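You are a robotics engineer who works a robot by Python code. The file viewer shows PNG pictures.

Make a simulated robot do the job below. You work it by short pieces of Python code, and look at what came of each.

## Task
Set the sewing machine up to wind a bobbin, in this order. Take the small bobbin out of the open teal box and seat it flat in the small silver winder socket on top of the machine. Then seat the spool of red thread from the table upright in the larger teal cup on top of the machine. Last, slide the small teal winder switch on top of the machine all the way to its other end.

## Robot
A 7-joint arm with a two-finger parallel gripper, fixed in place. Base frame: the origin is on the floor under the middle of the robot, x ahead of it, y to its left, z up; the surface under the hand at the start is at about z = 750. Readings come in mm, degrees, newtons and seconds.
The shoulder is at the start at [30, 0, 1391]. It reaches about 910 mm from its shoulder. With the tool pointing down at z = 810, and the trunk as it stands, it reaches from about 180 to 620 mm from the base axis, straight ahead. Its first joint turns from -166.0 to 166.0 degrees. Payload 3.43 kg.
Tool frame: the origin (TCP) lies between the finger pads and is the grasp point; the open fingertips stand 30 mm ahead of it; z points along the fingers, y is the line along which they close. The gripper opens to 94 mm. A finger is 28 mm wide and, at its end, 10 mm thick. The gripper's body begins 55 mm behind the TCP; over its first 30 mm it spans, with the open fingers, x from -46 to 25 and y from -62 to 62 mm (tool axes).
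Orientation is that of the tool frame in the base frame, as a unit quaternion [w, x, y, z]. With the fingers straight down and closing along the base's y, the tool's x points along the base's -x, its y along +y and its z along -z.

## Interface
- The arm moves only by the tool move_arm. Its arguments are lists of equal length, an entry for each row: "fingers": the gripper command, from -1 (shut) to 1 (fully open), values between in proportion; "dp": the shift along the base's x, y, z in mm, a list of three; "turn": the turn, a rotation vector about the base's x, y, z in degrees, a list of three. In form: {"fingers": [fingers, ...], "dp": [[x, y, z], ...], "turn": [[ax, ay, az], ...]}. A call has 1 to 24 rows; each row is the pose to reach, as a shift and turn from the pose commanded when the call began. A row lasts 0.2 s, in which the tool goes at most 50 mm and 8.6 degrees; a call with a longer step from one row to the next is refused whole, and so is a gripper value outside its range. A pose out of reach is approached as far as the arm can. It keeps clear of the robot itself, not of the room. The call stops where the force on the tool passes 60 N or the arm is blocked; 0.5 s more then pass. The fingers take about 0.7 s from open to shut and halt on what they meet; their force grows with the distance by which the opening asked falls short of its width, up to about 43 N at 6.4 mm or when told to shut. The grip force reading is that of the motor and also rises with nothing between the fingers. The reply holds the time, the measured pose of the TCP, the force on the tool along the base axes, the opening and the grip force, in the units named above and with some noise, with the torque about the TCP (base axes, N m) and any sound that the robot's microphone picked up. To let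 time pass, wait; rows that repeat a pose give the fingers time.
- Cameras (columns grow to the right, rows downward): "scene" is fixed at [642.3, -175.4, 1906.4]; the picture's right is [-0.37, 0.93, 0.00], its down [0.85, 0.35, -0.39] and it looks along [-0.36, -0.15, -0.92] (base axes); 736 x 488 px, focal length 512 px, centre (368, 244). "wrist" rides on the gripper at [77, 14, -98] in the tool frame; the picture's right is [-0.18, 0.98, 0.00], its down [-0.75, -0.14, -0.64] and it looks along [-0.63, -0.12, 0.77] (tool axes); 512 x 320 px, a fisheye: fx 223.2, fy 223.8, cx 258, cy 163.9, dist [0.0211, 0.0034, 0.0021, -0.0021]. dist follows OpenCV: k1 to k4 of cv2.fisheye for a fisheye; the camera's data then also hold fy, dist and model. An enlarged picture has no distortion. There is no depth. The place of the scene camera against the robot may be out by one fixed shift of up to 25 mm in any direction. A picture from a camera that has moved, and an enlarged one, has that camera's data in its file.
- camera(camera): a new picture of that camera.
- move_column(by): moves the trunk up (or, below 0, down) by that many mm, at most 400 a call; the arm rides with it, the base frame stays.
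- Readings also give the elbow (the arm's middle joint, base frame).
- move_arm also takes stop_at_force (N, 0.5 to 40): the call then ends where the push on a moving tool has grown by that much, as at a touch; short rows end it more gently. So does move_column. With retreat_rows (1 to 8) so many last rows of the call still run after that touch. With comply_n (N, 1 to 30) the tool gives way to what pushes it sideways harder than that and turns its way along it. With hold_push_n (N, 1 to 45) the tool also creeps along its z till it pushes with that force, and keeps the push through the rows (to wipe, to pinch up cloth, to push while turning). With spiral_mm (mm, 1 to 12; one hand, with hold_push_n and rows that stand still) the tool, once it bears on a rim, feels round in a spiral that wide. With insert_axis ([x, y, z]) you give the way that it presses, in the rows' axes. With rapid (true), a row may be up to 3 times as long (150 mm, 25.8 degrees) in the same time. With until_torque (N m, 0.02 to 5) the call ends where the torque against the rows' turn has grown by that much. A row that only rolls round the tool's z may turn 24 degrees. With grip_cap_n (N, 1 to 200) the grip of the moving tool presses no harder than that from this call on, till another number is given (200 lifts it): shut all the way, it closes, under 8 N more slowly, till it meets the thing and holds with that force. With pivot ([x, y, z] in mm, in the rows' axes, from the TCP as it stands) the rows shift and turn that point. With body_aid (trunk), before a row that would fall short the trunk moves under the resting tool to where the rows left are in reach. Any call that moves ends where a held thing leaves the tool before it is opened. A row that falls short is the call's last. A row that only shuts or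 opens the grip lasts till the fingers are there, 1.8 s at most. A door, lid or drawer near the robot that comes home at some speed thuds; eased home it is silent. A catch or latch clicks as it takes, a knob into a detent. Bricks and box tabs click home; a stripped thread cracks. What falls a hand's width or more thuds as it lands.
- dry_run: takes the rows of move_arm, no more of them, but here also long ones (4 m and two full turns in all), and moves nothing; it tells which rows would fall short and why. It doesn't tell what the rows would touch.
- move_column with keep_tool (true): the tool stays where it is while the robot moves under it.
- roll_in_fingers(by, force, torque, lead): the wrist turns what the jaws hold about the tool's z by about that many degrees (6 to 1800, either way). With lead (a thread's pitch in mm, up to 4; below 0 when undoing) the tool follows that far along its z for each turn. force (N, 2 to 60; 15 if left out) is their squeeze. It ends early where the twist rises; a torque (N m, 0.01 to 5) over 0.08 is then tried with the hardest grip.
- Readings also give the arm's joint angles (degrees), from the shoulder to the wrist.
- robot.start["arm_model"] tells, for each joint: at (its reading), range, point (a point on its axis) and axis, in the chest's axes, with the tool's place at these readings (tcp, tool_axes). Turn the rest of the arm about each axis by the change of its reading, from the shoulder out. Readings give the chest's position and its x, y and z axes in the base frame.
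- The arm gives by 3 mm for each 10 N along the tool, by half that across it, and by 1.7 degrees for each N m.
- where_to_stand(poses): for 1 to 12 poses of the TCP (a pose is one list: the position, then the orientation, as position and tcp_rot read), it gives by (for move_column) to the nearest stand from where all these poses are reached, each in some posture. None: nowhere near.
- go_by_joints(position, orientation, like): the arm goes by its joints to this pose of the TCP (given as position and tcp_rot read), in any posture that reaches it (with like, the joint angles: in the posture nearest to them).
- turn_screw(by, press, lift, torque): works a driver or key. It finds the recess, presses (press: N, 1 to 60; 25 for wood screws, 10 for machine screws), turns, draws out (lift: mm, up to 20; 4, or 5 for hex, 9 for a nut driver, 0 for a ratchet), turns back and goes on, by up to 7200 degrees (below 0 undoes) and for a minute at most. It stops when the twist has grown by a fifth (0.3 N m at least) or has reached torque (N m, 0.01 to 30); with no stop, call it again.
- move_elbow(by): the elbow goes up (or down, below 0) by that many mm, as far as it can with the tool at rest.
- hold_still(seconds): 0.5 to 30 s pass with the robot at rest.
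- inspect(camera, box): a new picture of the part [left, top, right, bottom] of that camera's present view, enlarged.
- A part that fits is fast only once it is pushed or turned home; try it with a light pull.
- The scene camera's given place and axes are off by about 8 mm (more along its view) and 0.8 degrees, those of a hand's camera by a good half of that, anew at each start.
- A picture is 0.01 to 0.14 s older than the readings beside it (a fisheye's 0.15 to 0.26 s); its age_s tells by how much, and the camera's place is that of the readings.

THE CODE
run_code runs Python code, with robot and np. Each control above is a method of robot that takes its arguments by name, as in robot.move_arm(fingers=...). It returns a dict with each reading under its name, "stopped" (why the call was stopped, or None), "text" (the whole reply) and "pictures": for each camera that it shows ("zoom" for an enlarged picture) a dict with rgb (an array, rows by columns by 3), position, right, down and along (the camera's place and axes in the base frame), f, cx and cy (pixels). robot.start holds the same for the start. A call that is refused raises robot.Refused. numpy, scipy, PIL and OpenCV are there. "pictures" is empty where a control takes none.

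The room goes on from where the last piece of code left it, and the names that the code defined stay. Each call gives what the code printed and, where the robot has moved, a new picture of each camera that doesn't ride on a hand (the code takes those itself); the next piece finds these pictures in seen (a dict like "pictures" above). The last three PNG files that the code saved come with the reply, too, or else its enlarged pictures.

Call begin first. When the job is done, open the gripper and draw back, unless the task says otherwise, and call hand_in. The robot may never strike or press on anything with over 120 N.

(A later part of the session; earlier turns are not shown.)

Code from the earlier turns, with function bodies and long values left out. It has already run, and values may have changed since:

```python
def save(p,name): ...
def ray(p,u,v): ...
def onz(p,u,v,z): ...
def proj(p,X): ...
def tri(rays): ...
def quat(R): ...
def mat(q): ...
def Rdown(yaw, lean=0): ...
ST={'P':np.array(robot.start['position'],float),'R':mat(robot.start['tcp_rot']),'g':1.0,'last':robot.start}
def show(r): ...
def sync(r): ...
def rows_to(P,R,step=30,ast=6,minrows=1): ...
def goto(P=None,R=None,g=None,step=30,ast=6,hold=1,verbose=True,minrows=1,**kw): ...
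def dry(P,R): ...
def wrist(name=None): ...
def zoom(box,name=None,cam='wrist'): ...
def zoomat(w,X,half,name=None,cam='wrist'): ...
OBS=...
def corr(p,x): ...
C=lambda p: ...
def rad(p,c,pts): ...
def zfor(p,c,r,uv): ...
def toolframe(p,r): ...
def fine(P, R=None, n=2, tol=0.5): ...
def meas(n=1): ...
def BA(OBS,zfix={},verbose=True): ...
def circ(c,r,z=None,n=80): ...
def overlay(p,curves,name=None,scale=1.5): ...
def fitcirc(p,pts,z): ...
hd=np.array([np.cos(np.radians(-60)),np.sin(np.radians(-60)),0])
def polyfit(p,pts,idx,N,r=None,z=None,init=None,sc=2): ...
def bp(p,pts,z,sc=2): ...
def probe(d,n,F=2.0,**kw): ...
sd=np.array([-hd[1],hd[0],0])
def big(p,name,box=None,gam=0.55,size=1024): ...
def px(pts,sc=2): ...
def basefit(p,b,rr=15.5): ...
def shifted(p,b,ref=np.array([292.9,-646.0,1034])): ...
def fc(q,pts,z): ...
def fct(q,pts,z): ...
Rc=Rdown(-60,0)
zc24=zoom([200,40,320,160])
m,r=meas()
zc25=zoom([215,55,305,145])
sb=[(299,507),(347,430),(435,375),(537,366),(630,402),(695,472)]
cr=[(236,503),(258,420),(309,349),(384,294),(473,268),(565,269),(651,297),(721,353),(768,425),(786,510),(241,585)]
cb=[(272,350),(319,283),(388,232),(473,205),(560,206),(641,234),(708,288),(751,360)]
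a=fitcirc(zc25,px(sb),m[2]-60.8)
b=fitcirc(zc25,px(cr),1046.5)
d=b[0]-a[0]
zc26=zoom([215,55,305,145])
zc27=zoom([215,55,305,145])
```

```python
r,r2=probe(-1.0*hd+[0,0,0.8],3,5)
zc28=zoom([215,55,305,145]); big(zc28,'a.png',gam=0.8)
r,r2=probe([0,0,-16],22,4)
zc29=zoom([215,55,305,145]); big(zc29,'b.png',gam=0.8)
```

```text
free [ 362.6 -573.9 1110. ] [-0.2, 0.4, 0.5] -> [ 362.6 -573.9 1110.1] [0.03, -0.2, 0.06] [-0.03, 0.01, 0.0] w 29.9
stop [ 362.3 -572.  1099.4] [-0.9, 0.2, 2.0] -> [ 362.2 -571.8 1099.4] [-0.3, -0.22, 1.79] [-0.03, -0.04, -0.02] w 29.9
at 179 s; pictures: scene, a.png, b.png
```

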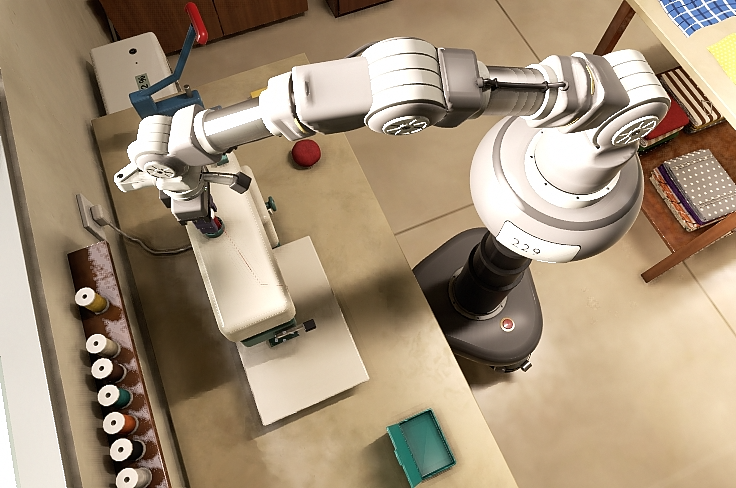

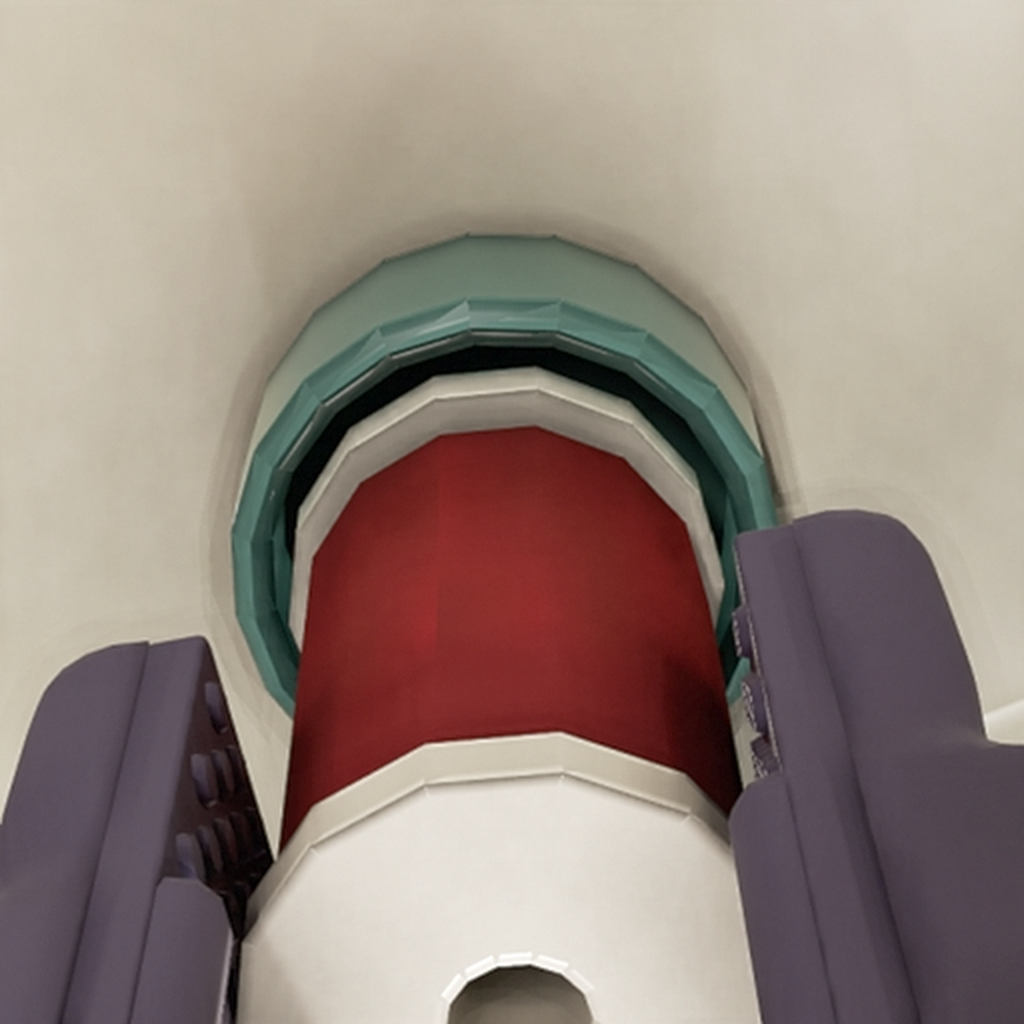

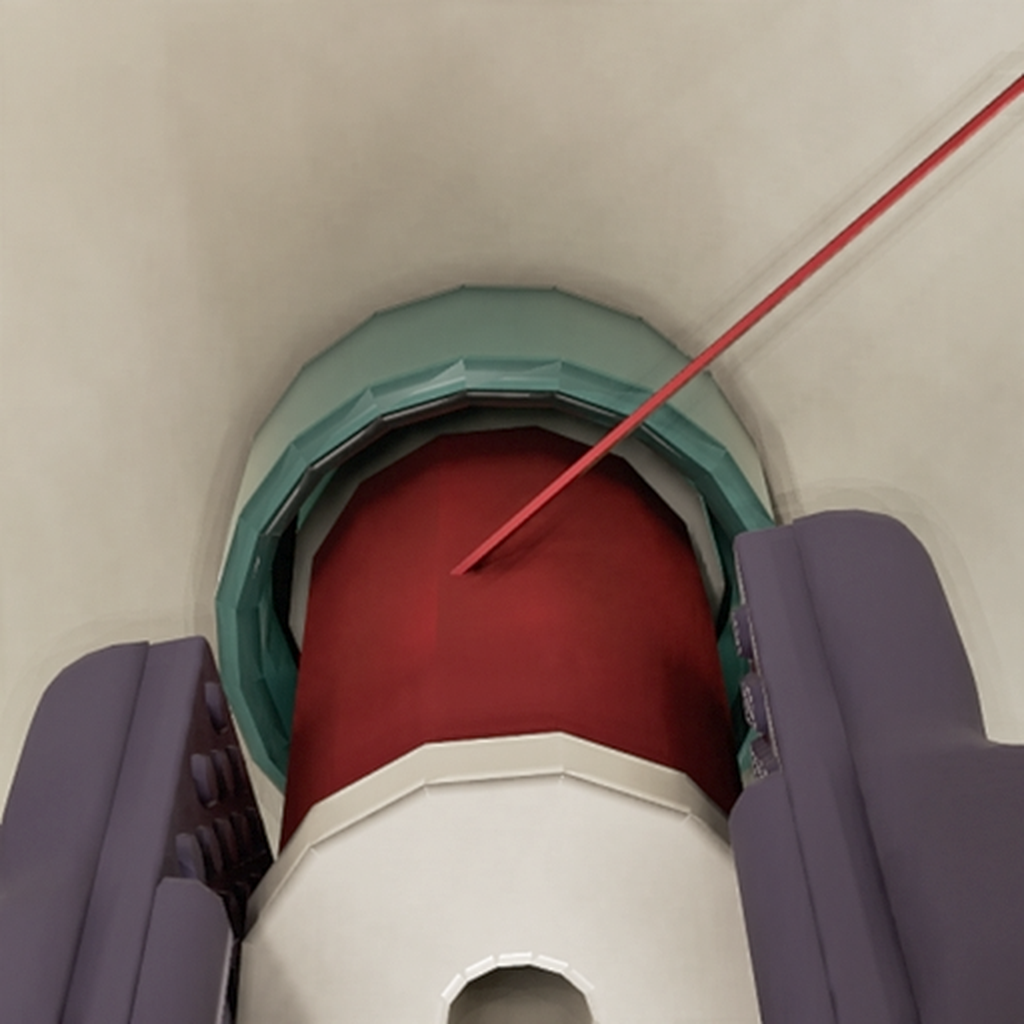

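```python
ST['g']=56/47-1
r=robot.move_arm(fingers=[34/47-1]*3+[44/47-1,ST['g'],ST['g'],ST['g']],dp=[[0,0,0]]*7,turn=[[0,0,0]]*7); show(r); sync(r)
r=goto(ST['P']+[0,0,60],step=8,hold=2)
m,r=meas()
w30=wrist('a.png')
zoom([200,50,330,180],'b.png')
zoom([160,130,310,350],'c.png',cam='scene')
```

```text
t 180.9 pos [ 361.6 -573.7 1099.3] F [-0.1, 0.4, -0.2] T [0.0, -0.01, 0.0] w 56.6 gf 0.0 stop None
t 183.0 pos [ 362.1 -572.7 1159.1] F [0.9, -0.9, 0.6] T [-0.01, -0.02, -0.03] w 56.6 gf 0.0 stop None
  err [ 0.5  1.  -0.2] [ 0.06  0.1  -0.16] j [52.5, 60.5, -18.0, 50.6, 16.4, 70.6, -6.9]
at 184 s; pictures: scene, a.png, b.png, c.png
```

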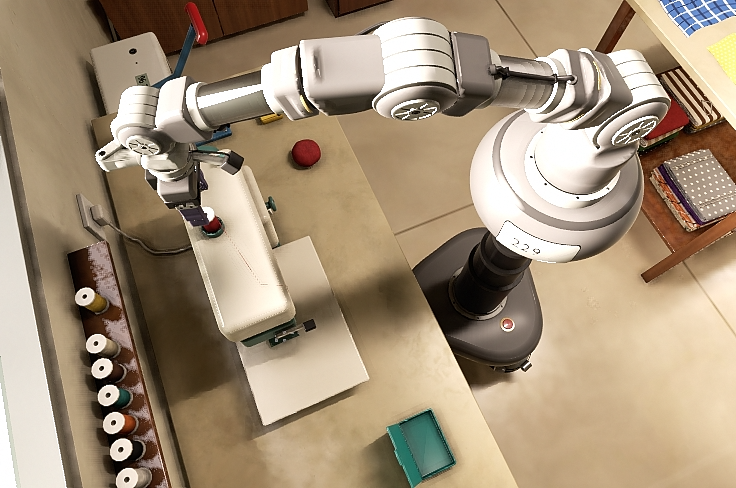

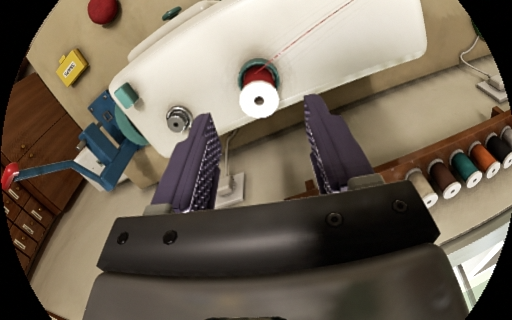

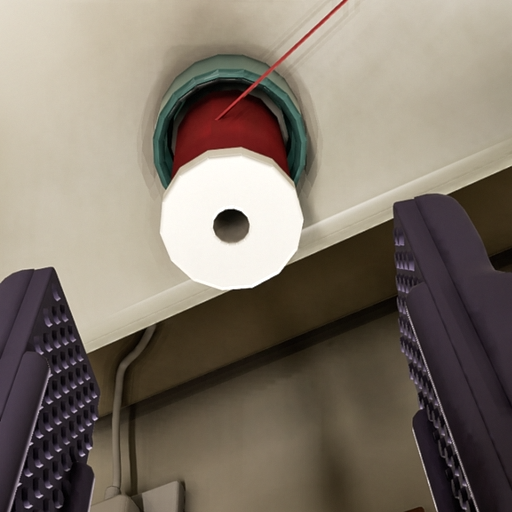

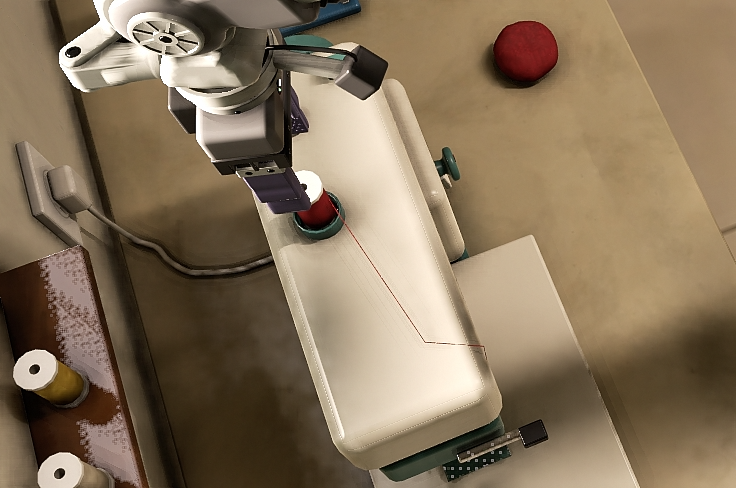

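```python
Rw=Rdown(-45,0)
goto((280,-600,1165),Rdown(-52,0),step=25)
goto((228.6,-627.7,1150),Rw,g=40/47-1,step=20,hold=3)
m,r=meas(); ST['P']=m.copy()
goto((228.6,-627.7,1112),Rw,step=8,hold=3)
m,r=meas();print(m)
w31=wrist('b.png')
zw31=zoom([205,45,315,155]); big(zw31,'a.png',gam=0.8)
```

```text
t 184.8 pos [ 281.1 -601.4 1164.9] F [-0.3, -0.7, -0.3] T [-0.03, -0.03, -0.02] w 56.6 gf 0.2 stop None
  err [ 1.1 -1.4 -0.1] [ 0.41 -0.2   0.05] j [60.2, 57.6, -16.2, 55.1, 14.9, 69.2, -22.5]
t 186.2 pos [ 230.1 -627.7 1150.4] F [-0.1, -0.4, -0.2] T [0.0, 0.02, 0.0] w 40.5 gf 0.1 stop None
  err [1.5 0.  0.4] [ 0.47 -0.07  0.08] j [66.4, 60.5, -14.6, 51.6, 13.7, 69.7, -33.6]
t 188.4 pos [ 226.6 -627.5 1111.7] F [0.4, 0.7, -0.8] T [0.01, 0.0, 0.01] w 40.5 gf 0.1 stop None
  err [-2.   0.2 -0.3] [ 0.47 -0.07  0.08] j [66.6, 63.1, -14.1, 53.1, 14.0, 65.7, -34.1]
[ 226.7 -627.5 1111.8]
at 189 s; pictures: scene, b.png, a.png
```

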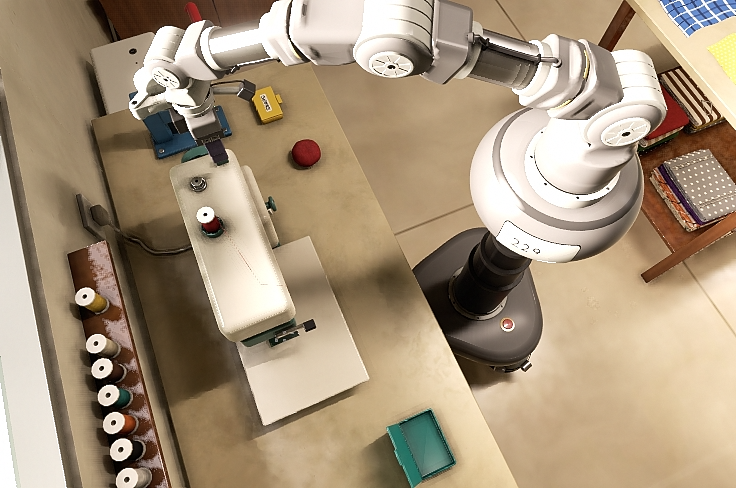

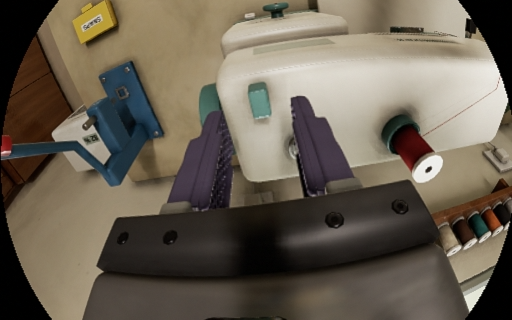

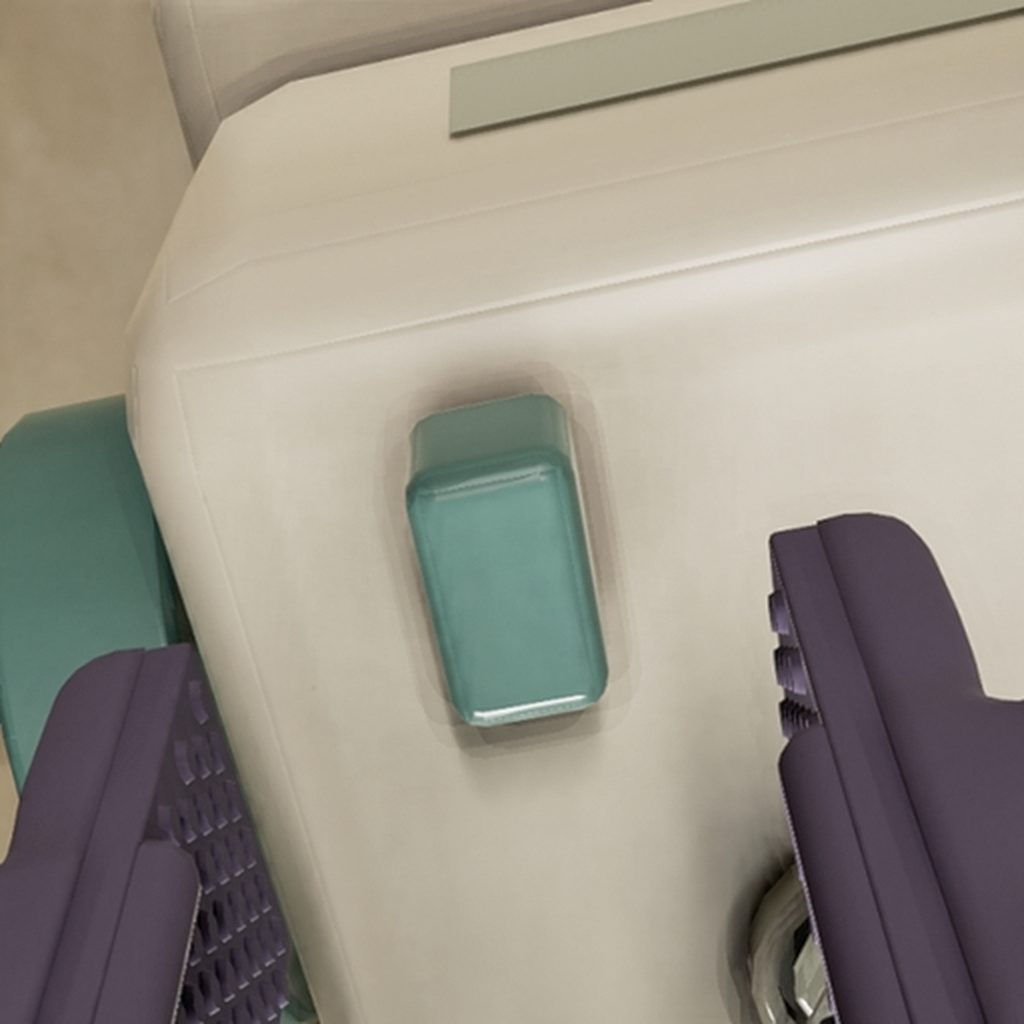

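```python
q=C(zw31)
A=onz(q,*px([(178,371)])[0],1034);B_=onz(q,*px([(1020,198)])[0],1034);D=onz(q,*px([(355,1015)])[0],1034)
print(A,B_,np.degrees(np.arctan2(*(B_-A)[[1,0]])),np.degrees(np.arctan2(*(D-A)[[1,0]])))
for z in (1049,1051,1053):
    cs=np.array([onz(q,u,v,z) for u,v in px([(403,476),(569,443),(613,698),(461,728)])]); print(z,cs.mean(0),np.linalg.norm(cs-np.roll(cs,1,0),axis=1))
print(np.array([onz(q,u,v,1034) for u,v in px([(411,418),(562,388)])]))
OBS['sw'].append((zw31,*px([(512,592)])[0]))
print(tri([ray(C(p),u,v) for p,u,v in OBS['sw']]))
```

```text
[ 196.41 -632.64 1034.  ] [ 250.07 -579.12 1034.  ] 44.92278216402085 -46.43183607157898
1049 [ 229.78 -627.88 1049.  ] [24.87 14.57 24.63 14.67]
1051 [ 229.23 -627.14 1051.  ] [24.56 14.39 24.32 14.48]
1053 [ 228.68 -626.4  1053.  ] [24.24 14.2  24.   14.29]
[[ 216.38 -624.45 1034.  ]
 [ 226.47 -614.4  1034.  ]]
(array([ 228.82, -627.23, 1051.94]), [0.65, 0.21, 0.9, 0.78, 0.44])
at 189 s; pictures: none, as the robot has not moved
```

```python
U=np.array([0.7071,0.7071,0]);V=np.array([0.7071,-0.7071,0])
SW0=np.array([228.9,-626.9,1052])
goto((228.9,-626.9,1090),Rw,g=30/47-1,step=6,hold=3)
goto((228.9,-626.9,1070.5),Rw,step=2,hold=0,stop_at_force=4)
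m,r=meas();print(m)
zw32=zoom([205,70,315,180],'a.png')
r=goto(g=20/47-1,hold=3)
for i in range(3):
    r=robot.move_arm(fingers=[-1]*6,dp=[[0,0,0]]*6,turn=[[0,0,0]]*6,grip_cap_n=15); show(r)
    if r['grasp_force']>8: break
ST['g']=-1
m,r=meas();print(m,r['mean force']); G0=m.copy()
zw33=zoom([205,70,315,180],'b.png')
```

```text
t 190.4 pos [ 227.9 -626.1 1089.1] F [-0.9, 0.4, 0.1] T [-0.01, 0.01, -0.02] w 30.1 gf 0.0 stop None
  err [-1.   0.8 -0.9] [ 0.62 -0.01 -0.03] j [66.6, 64.7, -13.8, 53.7, 14.2, 63.5, -34.1]
t 192.9 pos [ 227.8 -627.7 1070.8] F [0.1, 0.0, 0.5] T [0.0, -0.01, 0.0] w 30.1 gf 0.1 stop None
  err [-1.1 -0.8  0.3] [ 0.62 -0.01 -0.03] j [66.7, 66.4, -13.6, 53.5, 14.3, 61.9, -34.2]
[ 227.7 -628.  1070.4]
t 195.4 pos [ 228.1 -628.  1069.8] F [0.1, 0.5, -0.2] T [0.0, 0.0, -0.05] w 21.2 gf 0.0 stop None
  err [-0.8 -1.1 -0.7] [ 0.62 -0.01 -0.03] j [66.7, 66.6, -13.6, 53.2, 14.3, 62.1, -34.1]
t 197.4 pos [ 228.5 -628.  1069.6] F [1.6, -1.7, -0.3] T [-0.03, -0.03, -0.01] w 14.4 gf 12.5 stop None
[ 228.5 -627.9 1069.6] [1.5, -1.98, -0.26]
at 198 s; pictures: scene, a.png, b.png
```

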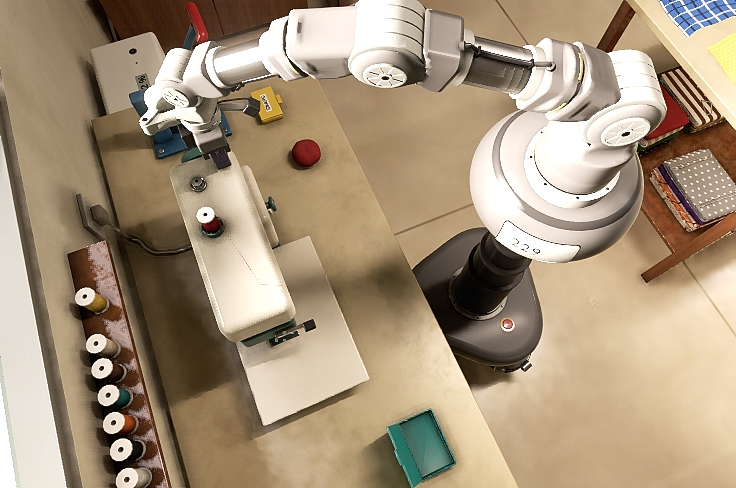

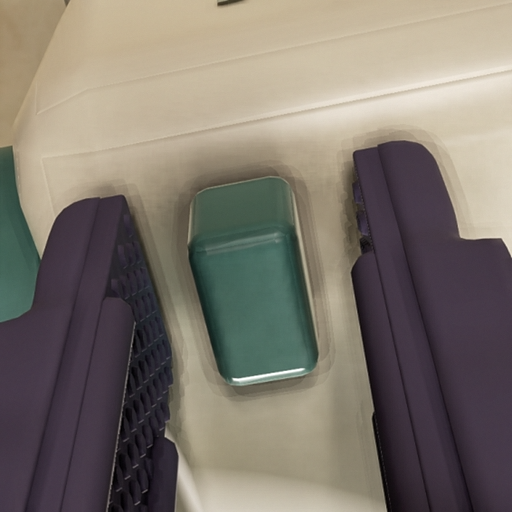

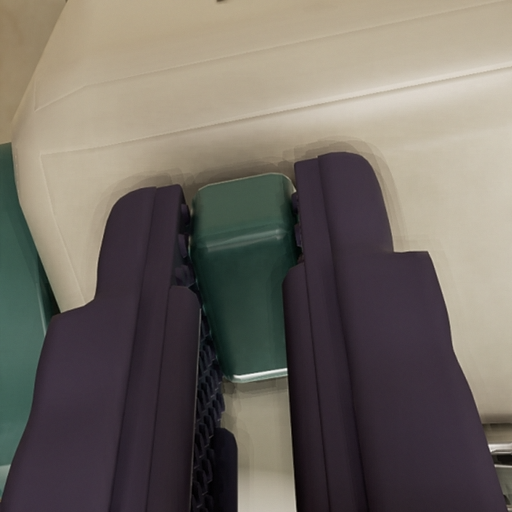

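```python
def slide(d,n,F):
    r,r2=probe(d,n,F); dd=np.array(r2['position'])-G0; f=np.array(r2['mean force'])
    print(' u,v,z',np.array([dd@U,dd@V,dd[2]]),'F u,v,z',np.array([f@U,f@V,f[2]])); 
    extra=[l for l in r['text'].split('\n') if not any(l.startswith(k) for k in('time_s','position','tcp_rot','force','ft_','grip_w','grasp','joint','elbow','trunk','chest','mean'))]
    print(extra); return r
slide(8*U,12,7)
zoom([205,70,315,180],'a.png')
```

```text
free [ 233.2 -623.8 1069.2] [0.1, -0.9, -0.3] -> [ 233.3 -623.7 1069.2] [0.18, -1.4, 0.38] [0.01, 0.0, -0.03] w 14.3
 u,v,z [ 6.36  0.42 -0.4 ] F u,v,z [-0.86  1.12  0.38]
[]
at 201 s; pictures: scene, a.png
```

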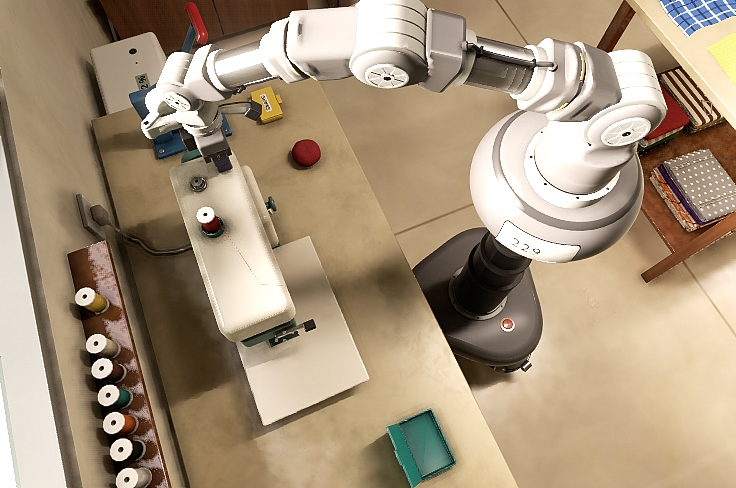

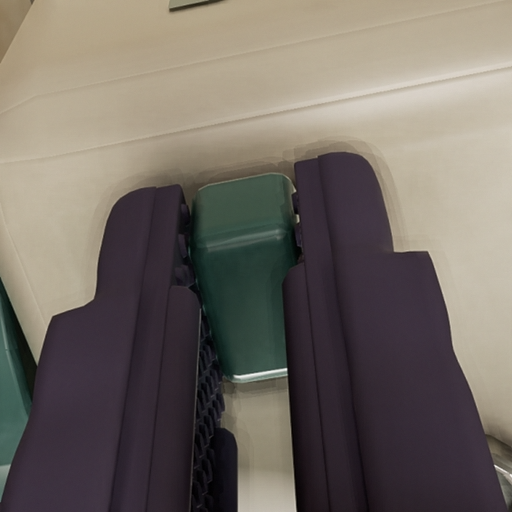

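```python
for i in range(3):
    r=slide(16*U,20,7)
    if r['stopped']: break
zoom([205,70,315,180],'a.png')
wrist('b.png')
```

```text
free [ 244.  -610.9 1070.8] [0.7, -1.6, 0.4] -> [ 244.  -610.9 1070.8] [0.17, -0.93, 0.17] [-0.08, -0.01, -0.02] w 14.3
 u,v,z [22.98 -1.06  1.2 ] F u,v,z [-0.54  0.78  0.17]
[]
stop [ 245.  -610.4 1070.6] [-1.9, -2.8, -1.1] -> [ 245.  -610.4 1070.6] [-1.4, -3.61, -0.98] [-0.05, -0.01, 0.03] w 14.2
 u,v,z [24.04 -0.71  1.  ] F u,v,z [-3.54  1.56 -0.98]
["stopped in row 7: the force on the tool changed by as much as was asked; the commanded pose now lies on the row's line, as far along as the tool got"]
at 210 s; pictures: scene, a.png, b.png
```

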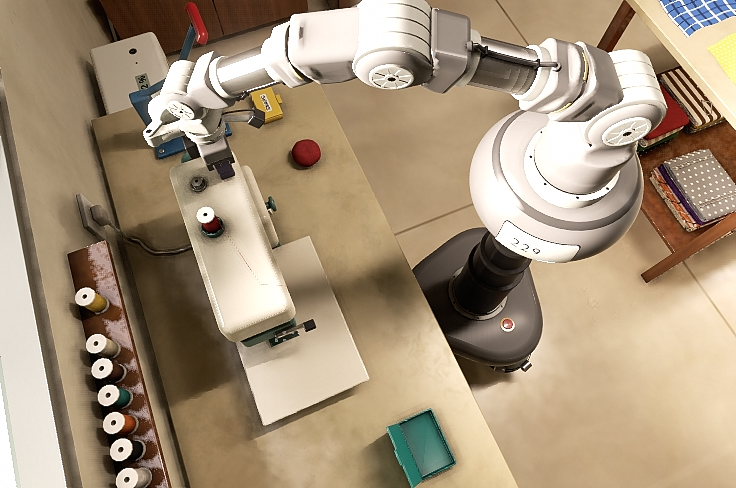

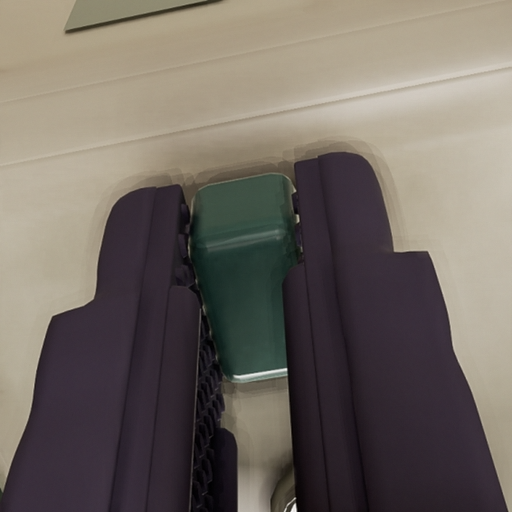

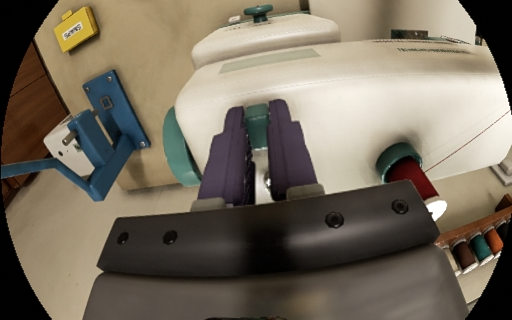

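```python
r=slide(6*U,10,7)
ST['g']=32/47-1
r=robot.move_arm(fingers=[22/47-1]*3+[ST['g']]*4,dp=[[0,0,0]]*7,turn=[[0,0,0]]*7); show(r); sync(r)
zw34=zoom([205,70,315,180],'a.png')
r=goto(ST['P']+[0,0,45],step=6,hold=2)
m,r=meas()
zw35=zoom([195,45,315,165]); big(zw35,'b.png',gam=0.8)
```

```text
stop [ 245.1 -610.3 1070.5] [-1.1, -5.0, 0.1] -> [ 245.  -610.4 1070.6] [-0.8, -4.69, -0.07] [-0.21, 0.04, -0.01] w 14.2
 u,v,z [24.04 -0.71  1.  ] F u,v,z [-3.88  2.75 -0.07]
["stopped in row 9: the force on the tool changed by as much as was asked; the commanded pose now lies on the row's line, as far along as the tool got"]
t 214.8 pos [ 244.8 -610.1 1070.7] F [-0.1, 0.0, 0.6] T [0.03, -0.01, -0.01] w 32.2 gf 0.0 stop None
t 216.8 pos [ 246.6 -606.8 1116.5] F [0.4, -0.4, -0.7] T [0.0, -0.01, 0.01] w 32.2 gf 0.0 stop None
  err [1.8 3.3 0.8] [0. 0. 0.] j [63.8, 59.7, -14.0, 59.2, 13.5, 62.6, -32.2]
at 217 s; pictures: scene, a.png, b.png
```

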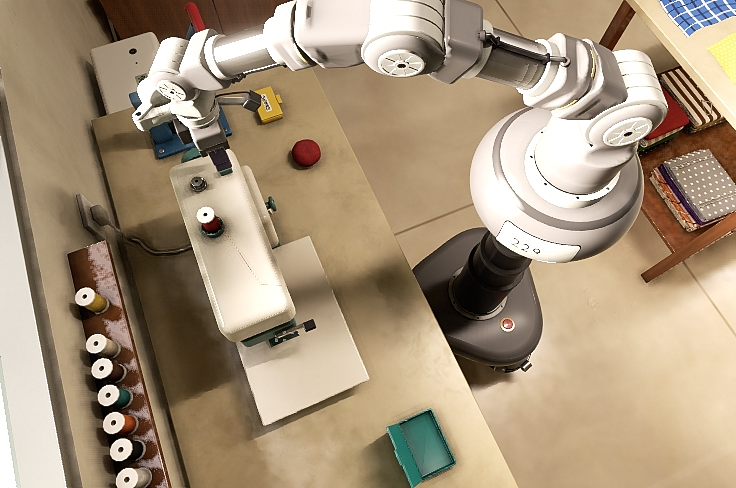

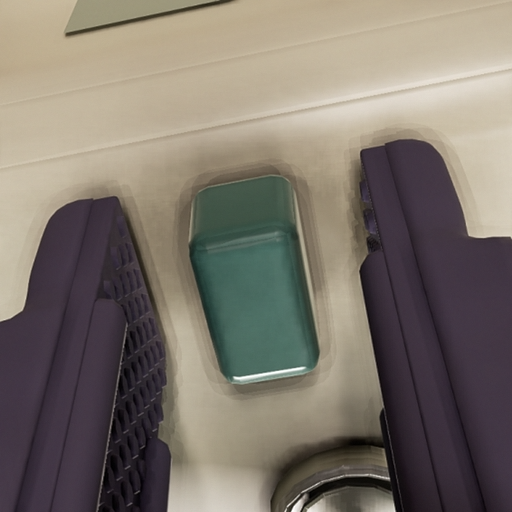

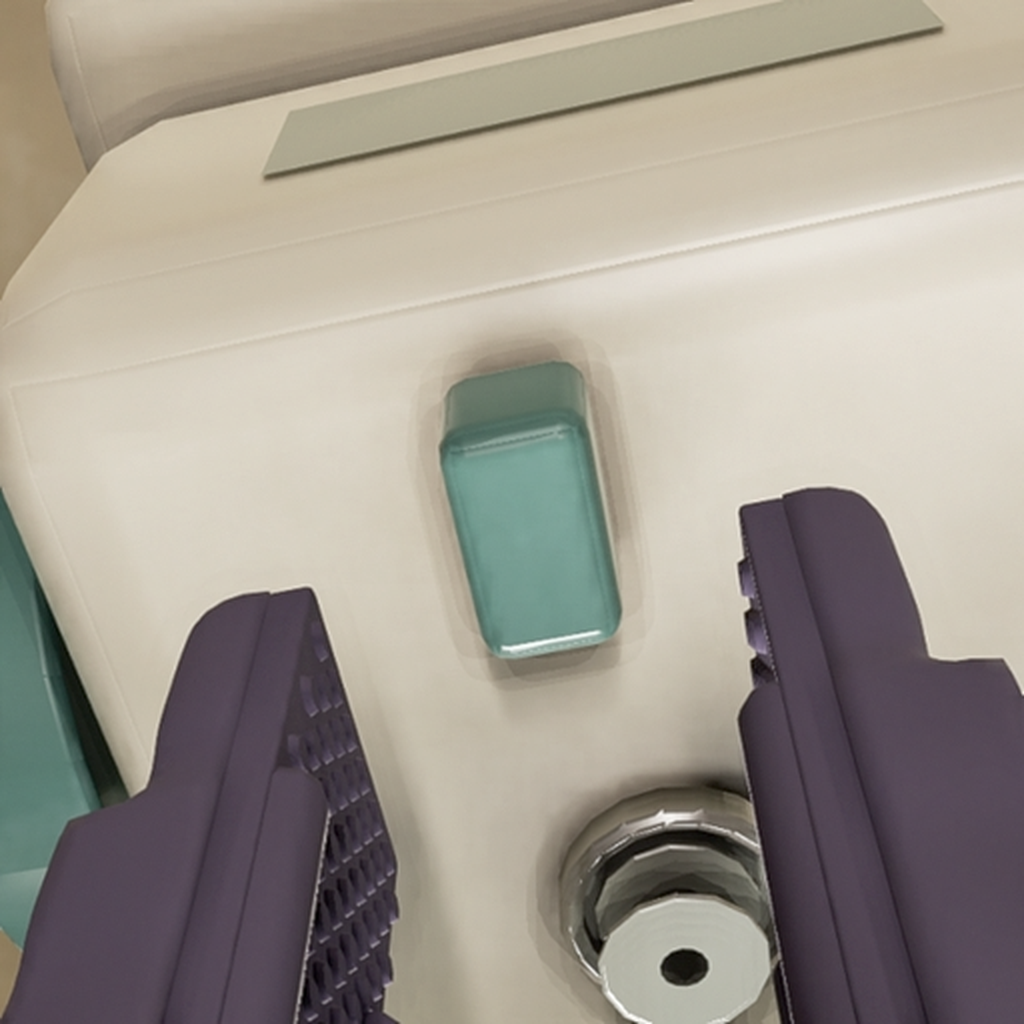

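```python
q=C(zw35); A2=onz(q,*px([(12,388)])[0],1034); c2=onz(q,*px([(533,533)])[0],1052)
q=C(zw31); c1=onz(q,*px([(512,586)])[0],1052)
print('before',(c1-A)@U,(c1-A)@V,'after',(c2-A2)@U,(c2-A2)@V)
goto((250,-590,1180),Rw,g=1,step=15,hold=2)
goto((270,-520,1200),Rdown(-55,0),step=25,hold=2)
robot.hold_still(seconds=3)
w40=wrist()
zoomat(C(w40),(300,-615,1050),70,'a.png')
goto((250,-400,1250),Rdown(-55,0),step=25,hold=2)
robot.hold_still(seconds=2)
zoom([165,140,275,250],'b.png',cam='scene')
zoom([360,350,490,488],'c.png',cam='scene')
```

```text
before 27.247397788352526 18.28010931910227 after 51.4600302425575 18.23870375233174
t 218.8 pos [ 251.7 -588.3 1181.1] F [0.7, -0.5, -0.3] T [-0.02, -0.01, 0.01] w 94.1 gf 0.1 stop None
  err [1.7 1.7 1.1] [0.15 0.06 0.44] j [61.9, 51.8, -14.5, 63.5, 12.4, 66.1, -31.6]
t 220.5 pos [ 271.1 -519.  1199.9] F [0.1, -0.2, -0.1] T [-0.02, -0.04, 0.01] w 94.1 gf 0.1 stop None
  err [ 1.1  1.  -0.1] [ 0.25 -0.26  0.33] j [54.5, 41.4, -17.1, 80.5, 13.4, 60.1, -19.5]
t 225.1 pos [ 251.6 -397.2 1251.4] F [-0.3, 0.3, 0.0] T [-0.05, -0.03, -0.02] w 94.1 gf 0.0 stop None
  err [1.6 2.8 1.4] [-0.   -0.26  0.23] j [45.5, 21.0, -19.2, 105.6, 8.7, 54.6, -13.8]
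at 227 s; pictures: scene, a.png, b.png, c.png
```

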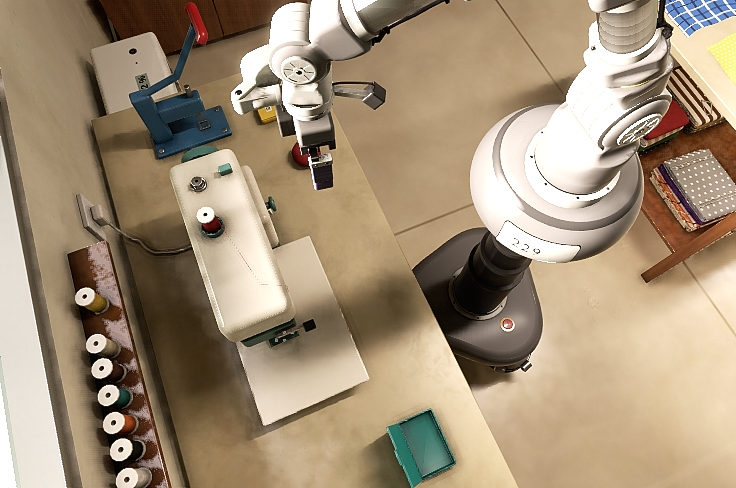

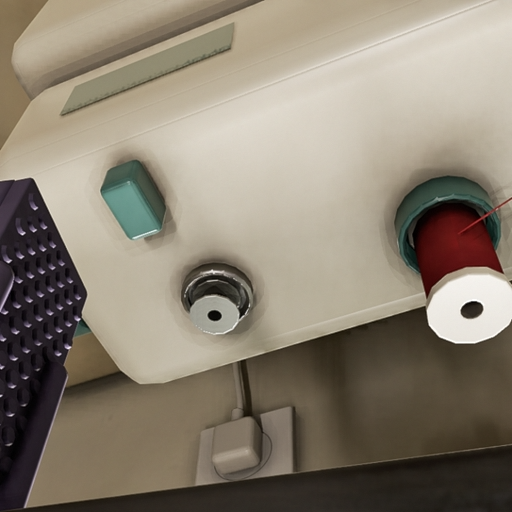

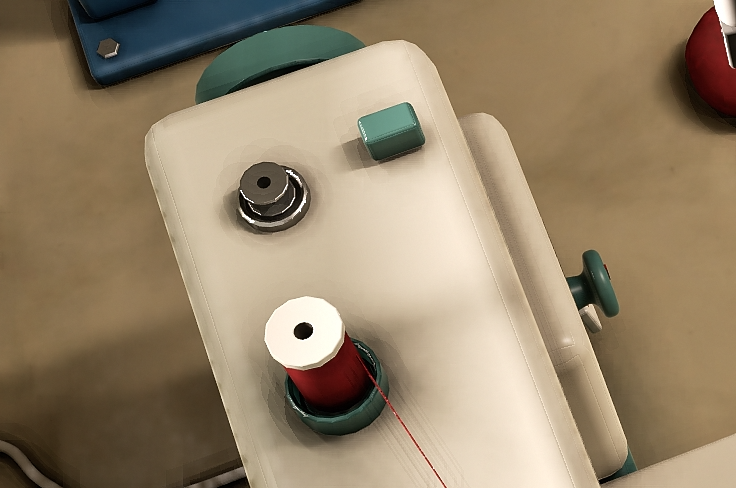

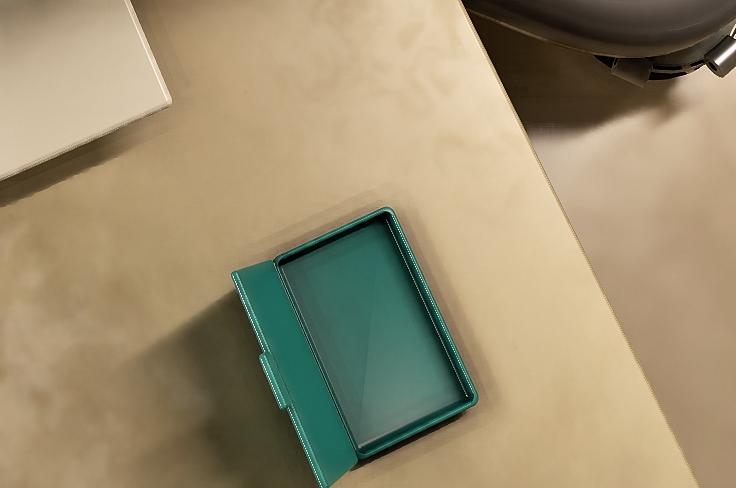

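Request:
hand_in()

```text
Handed in.
```

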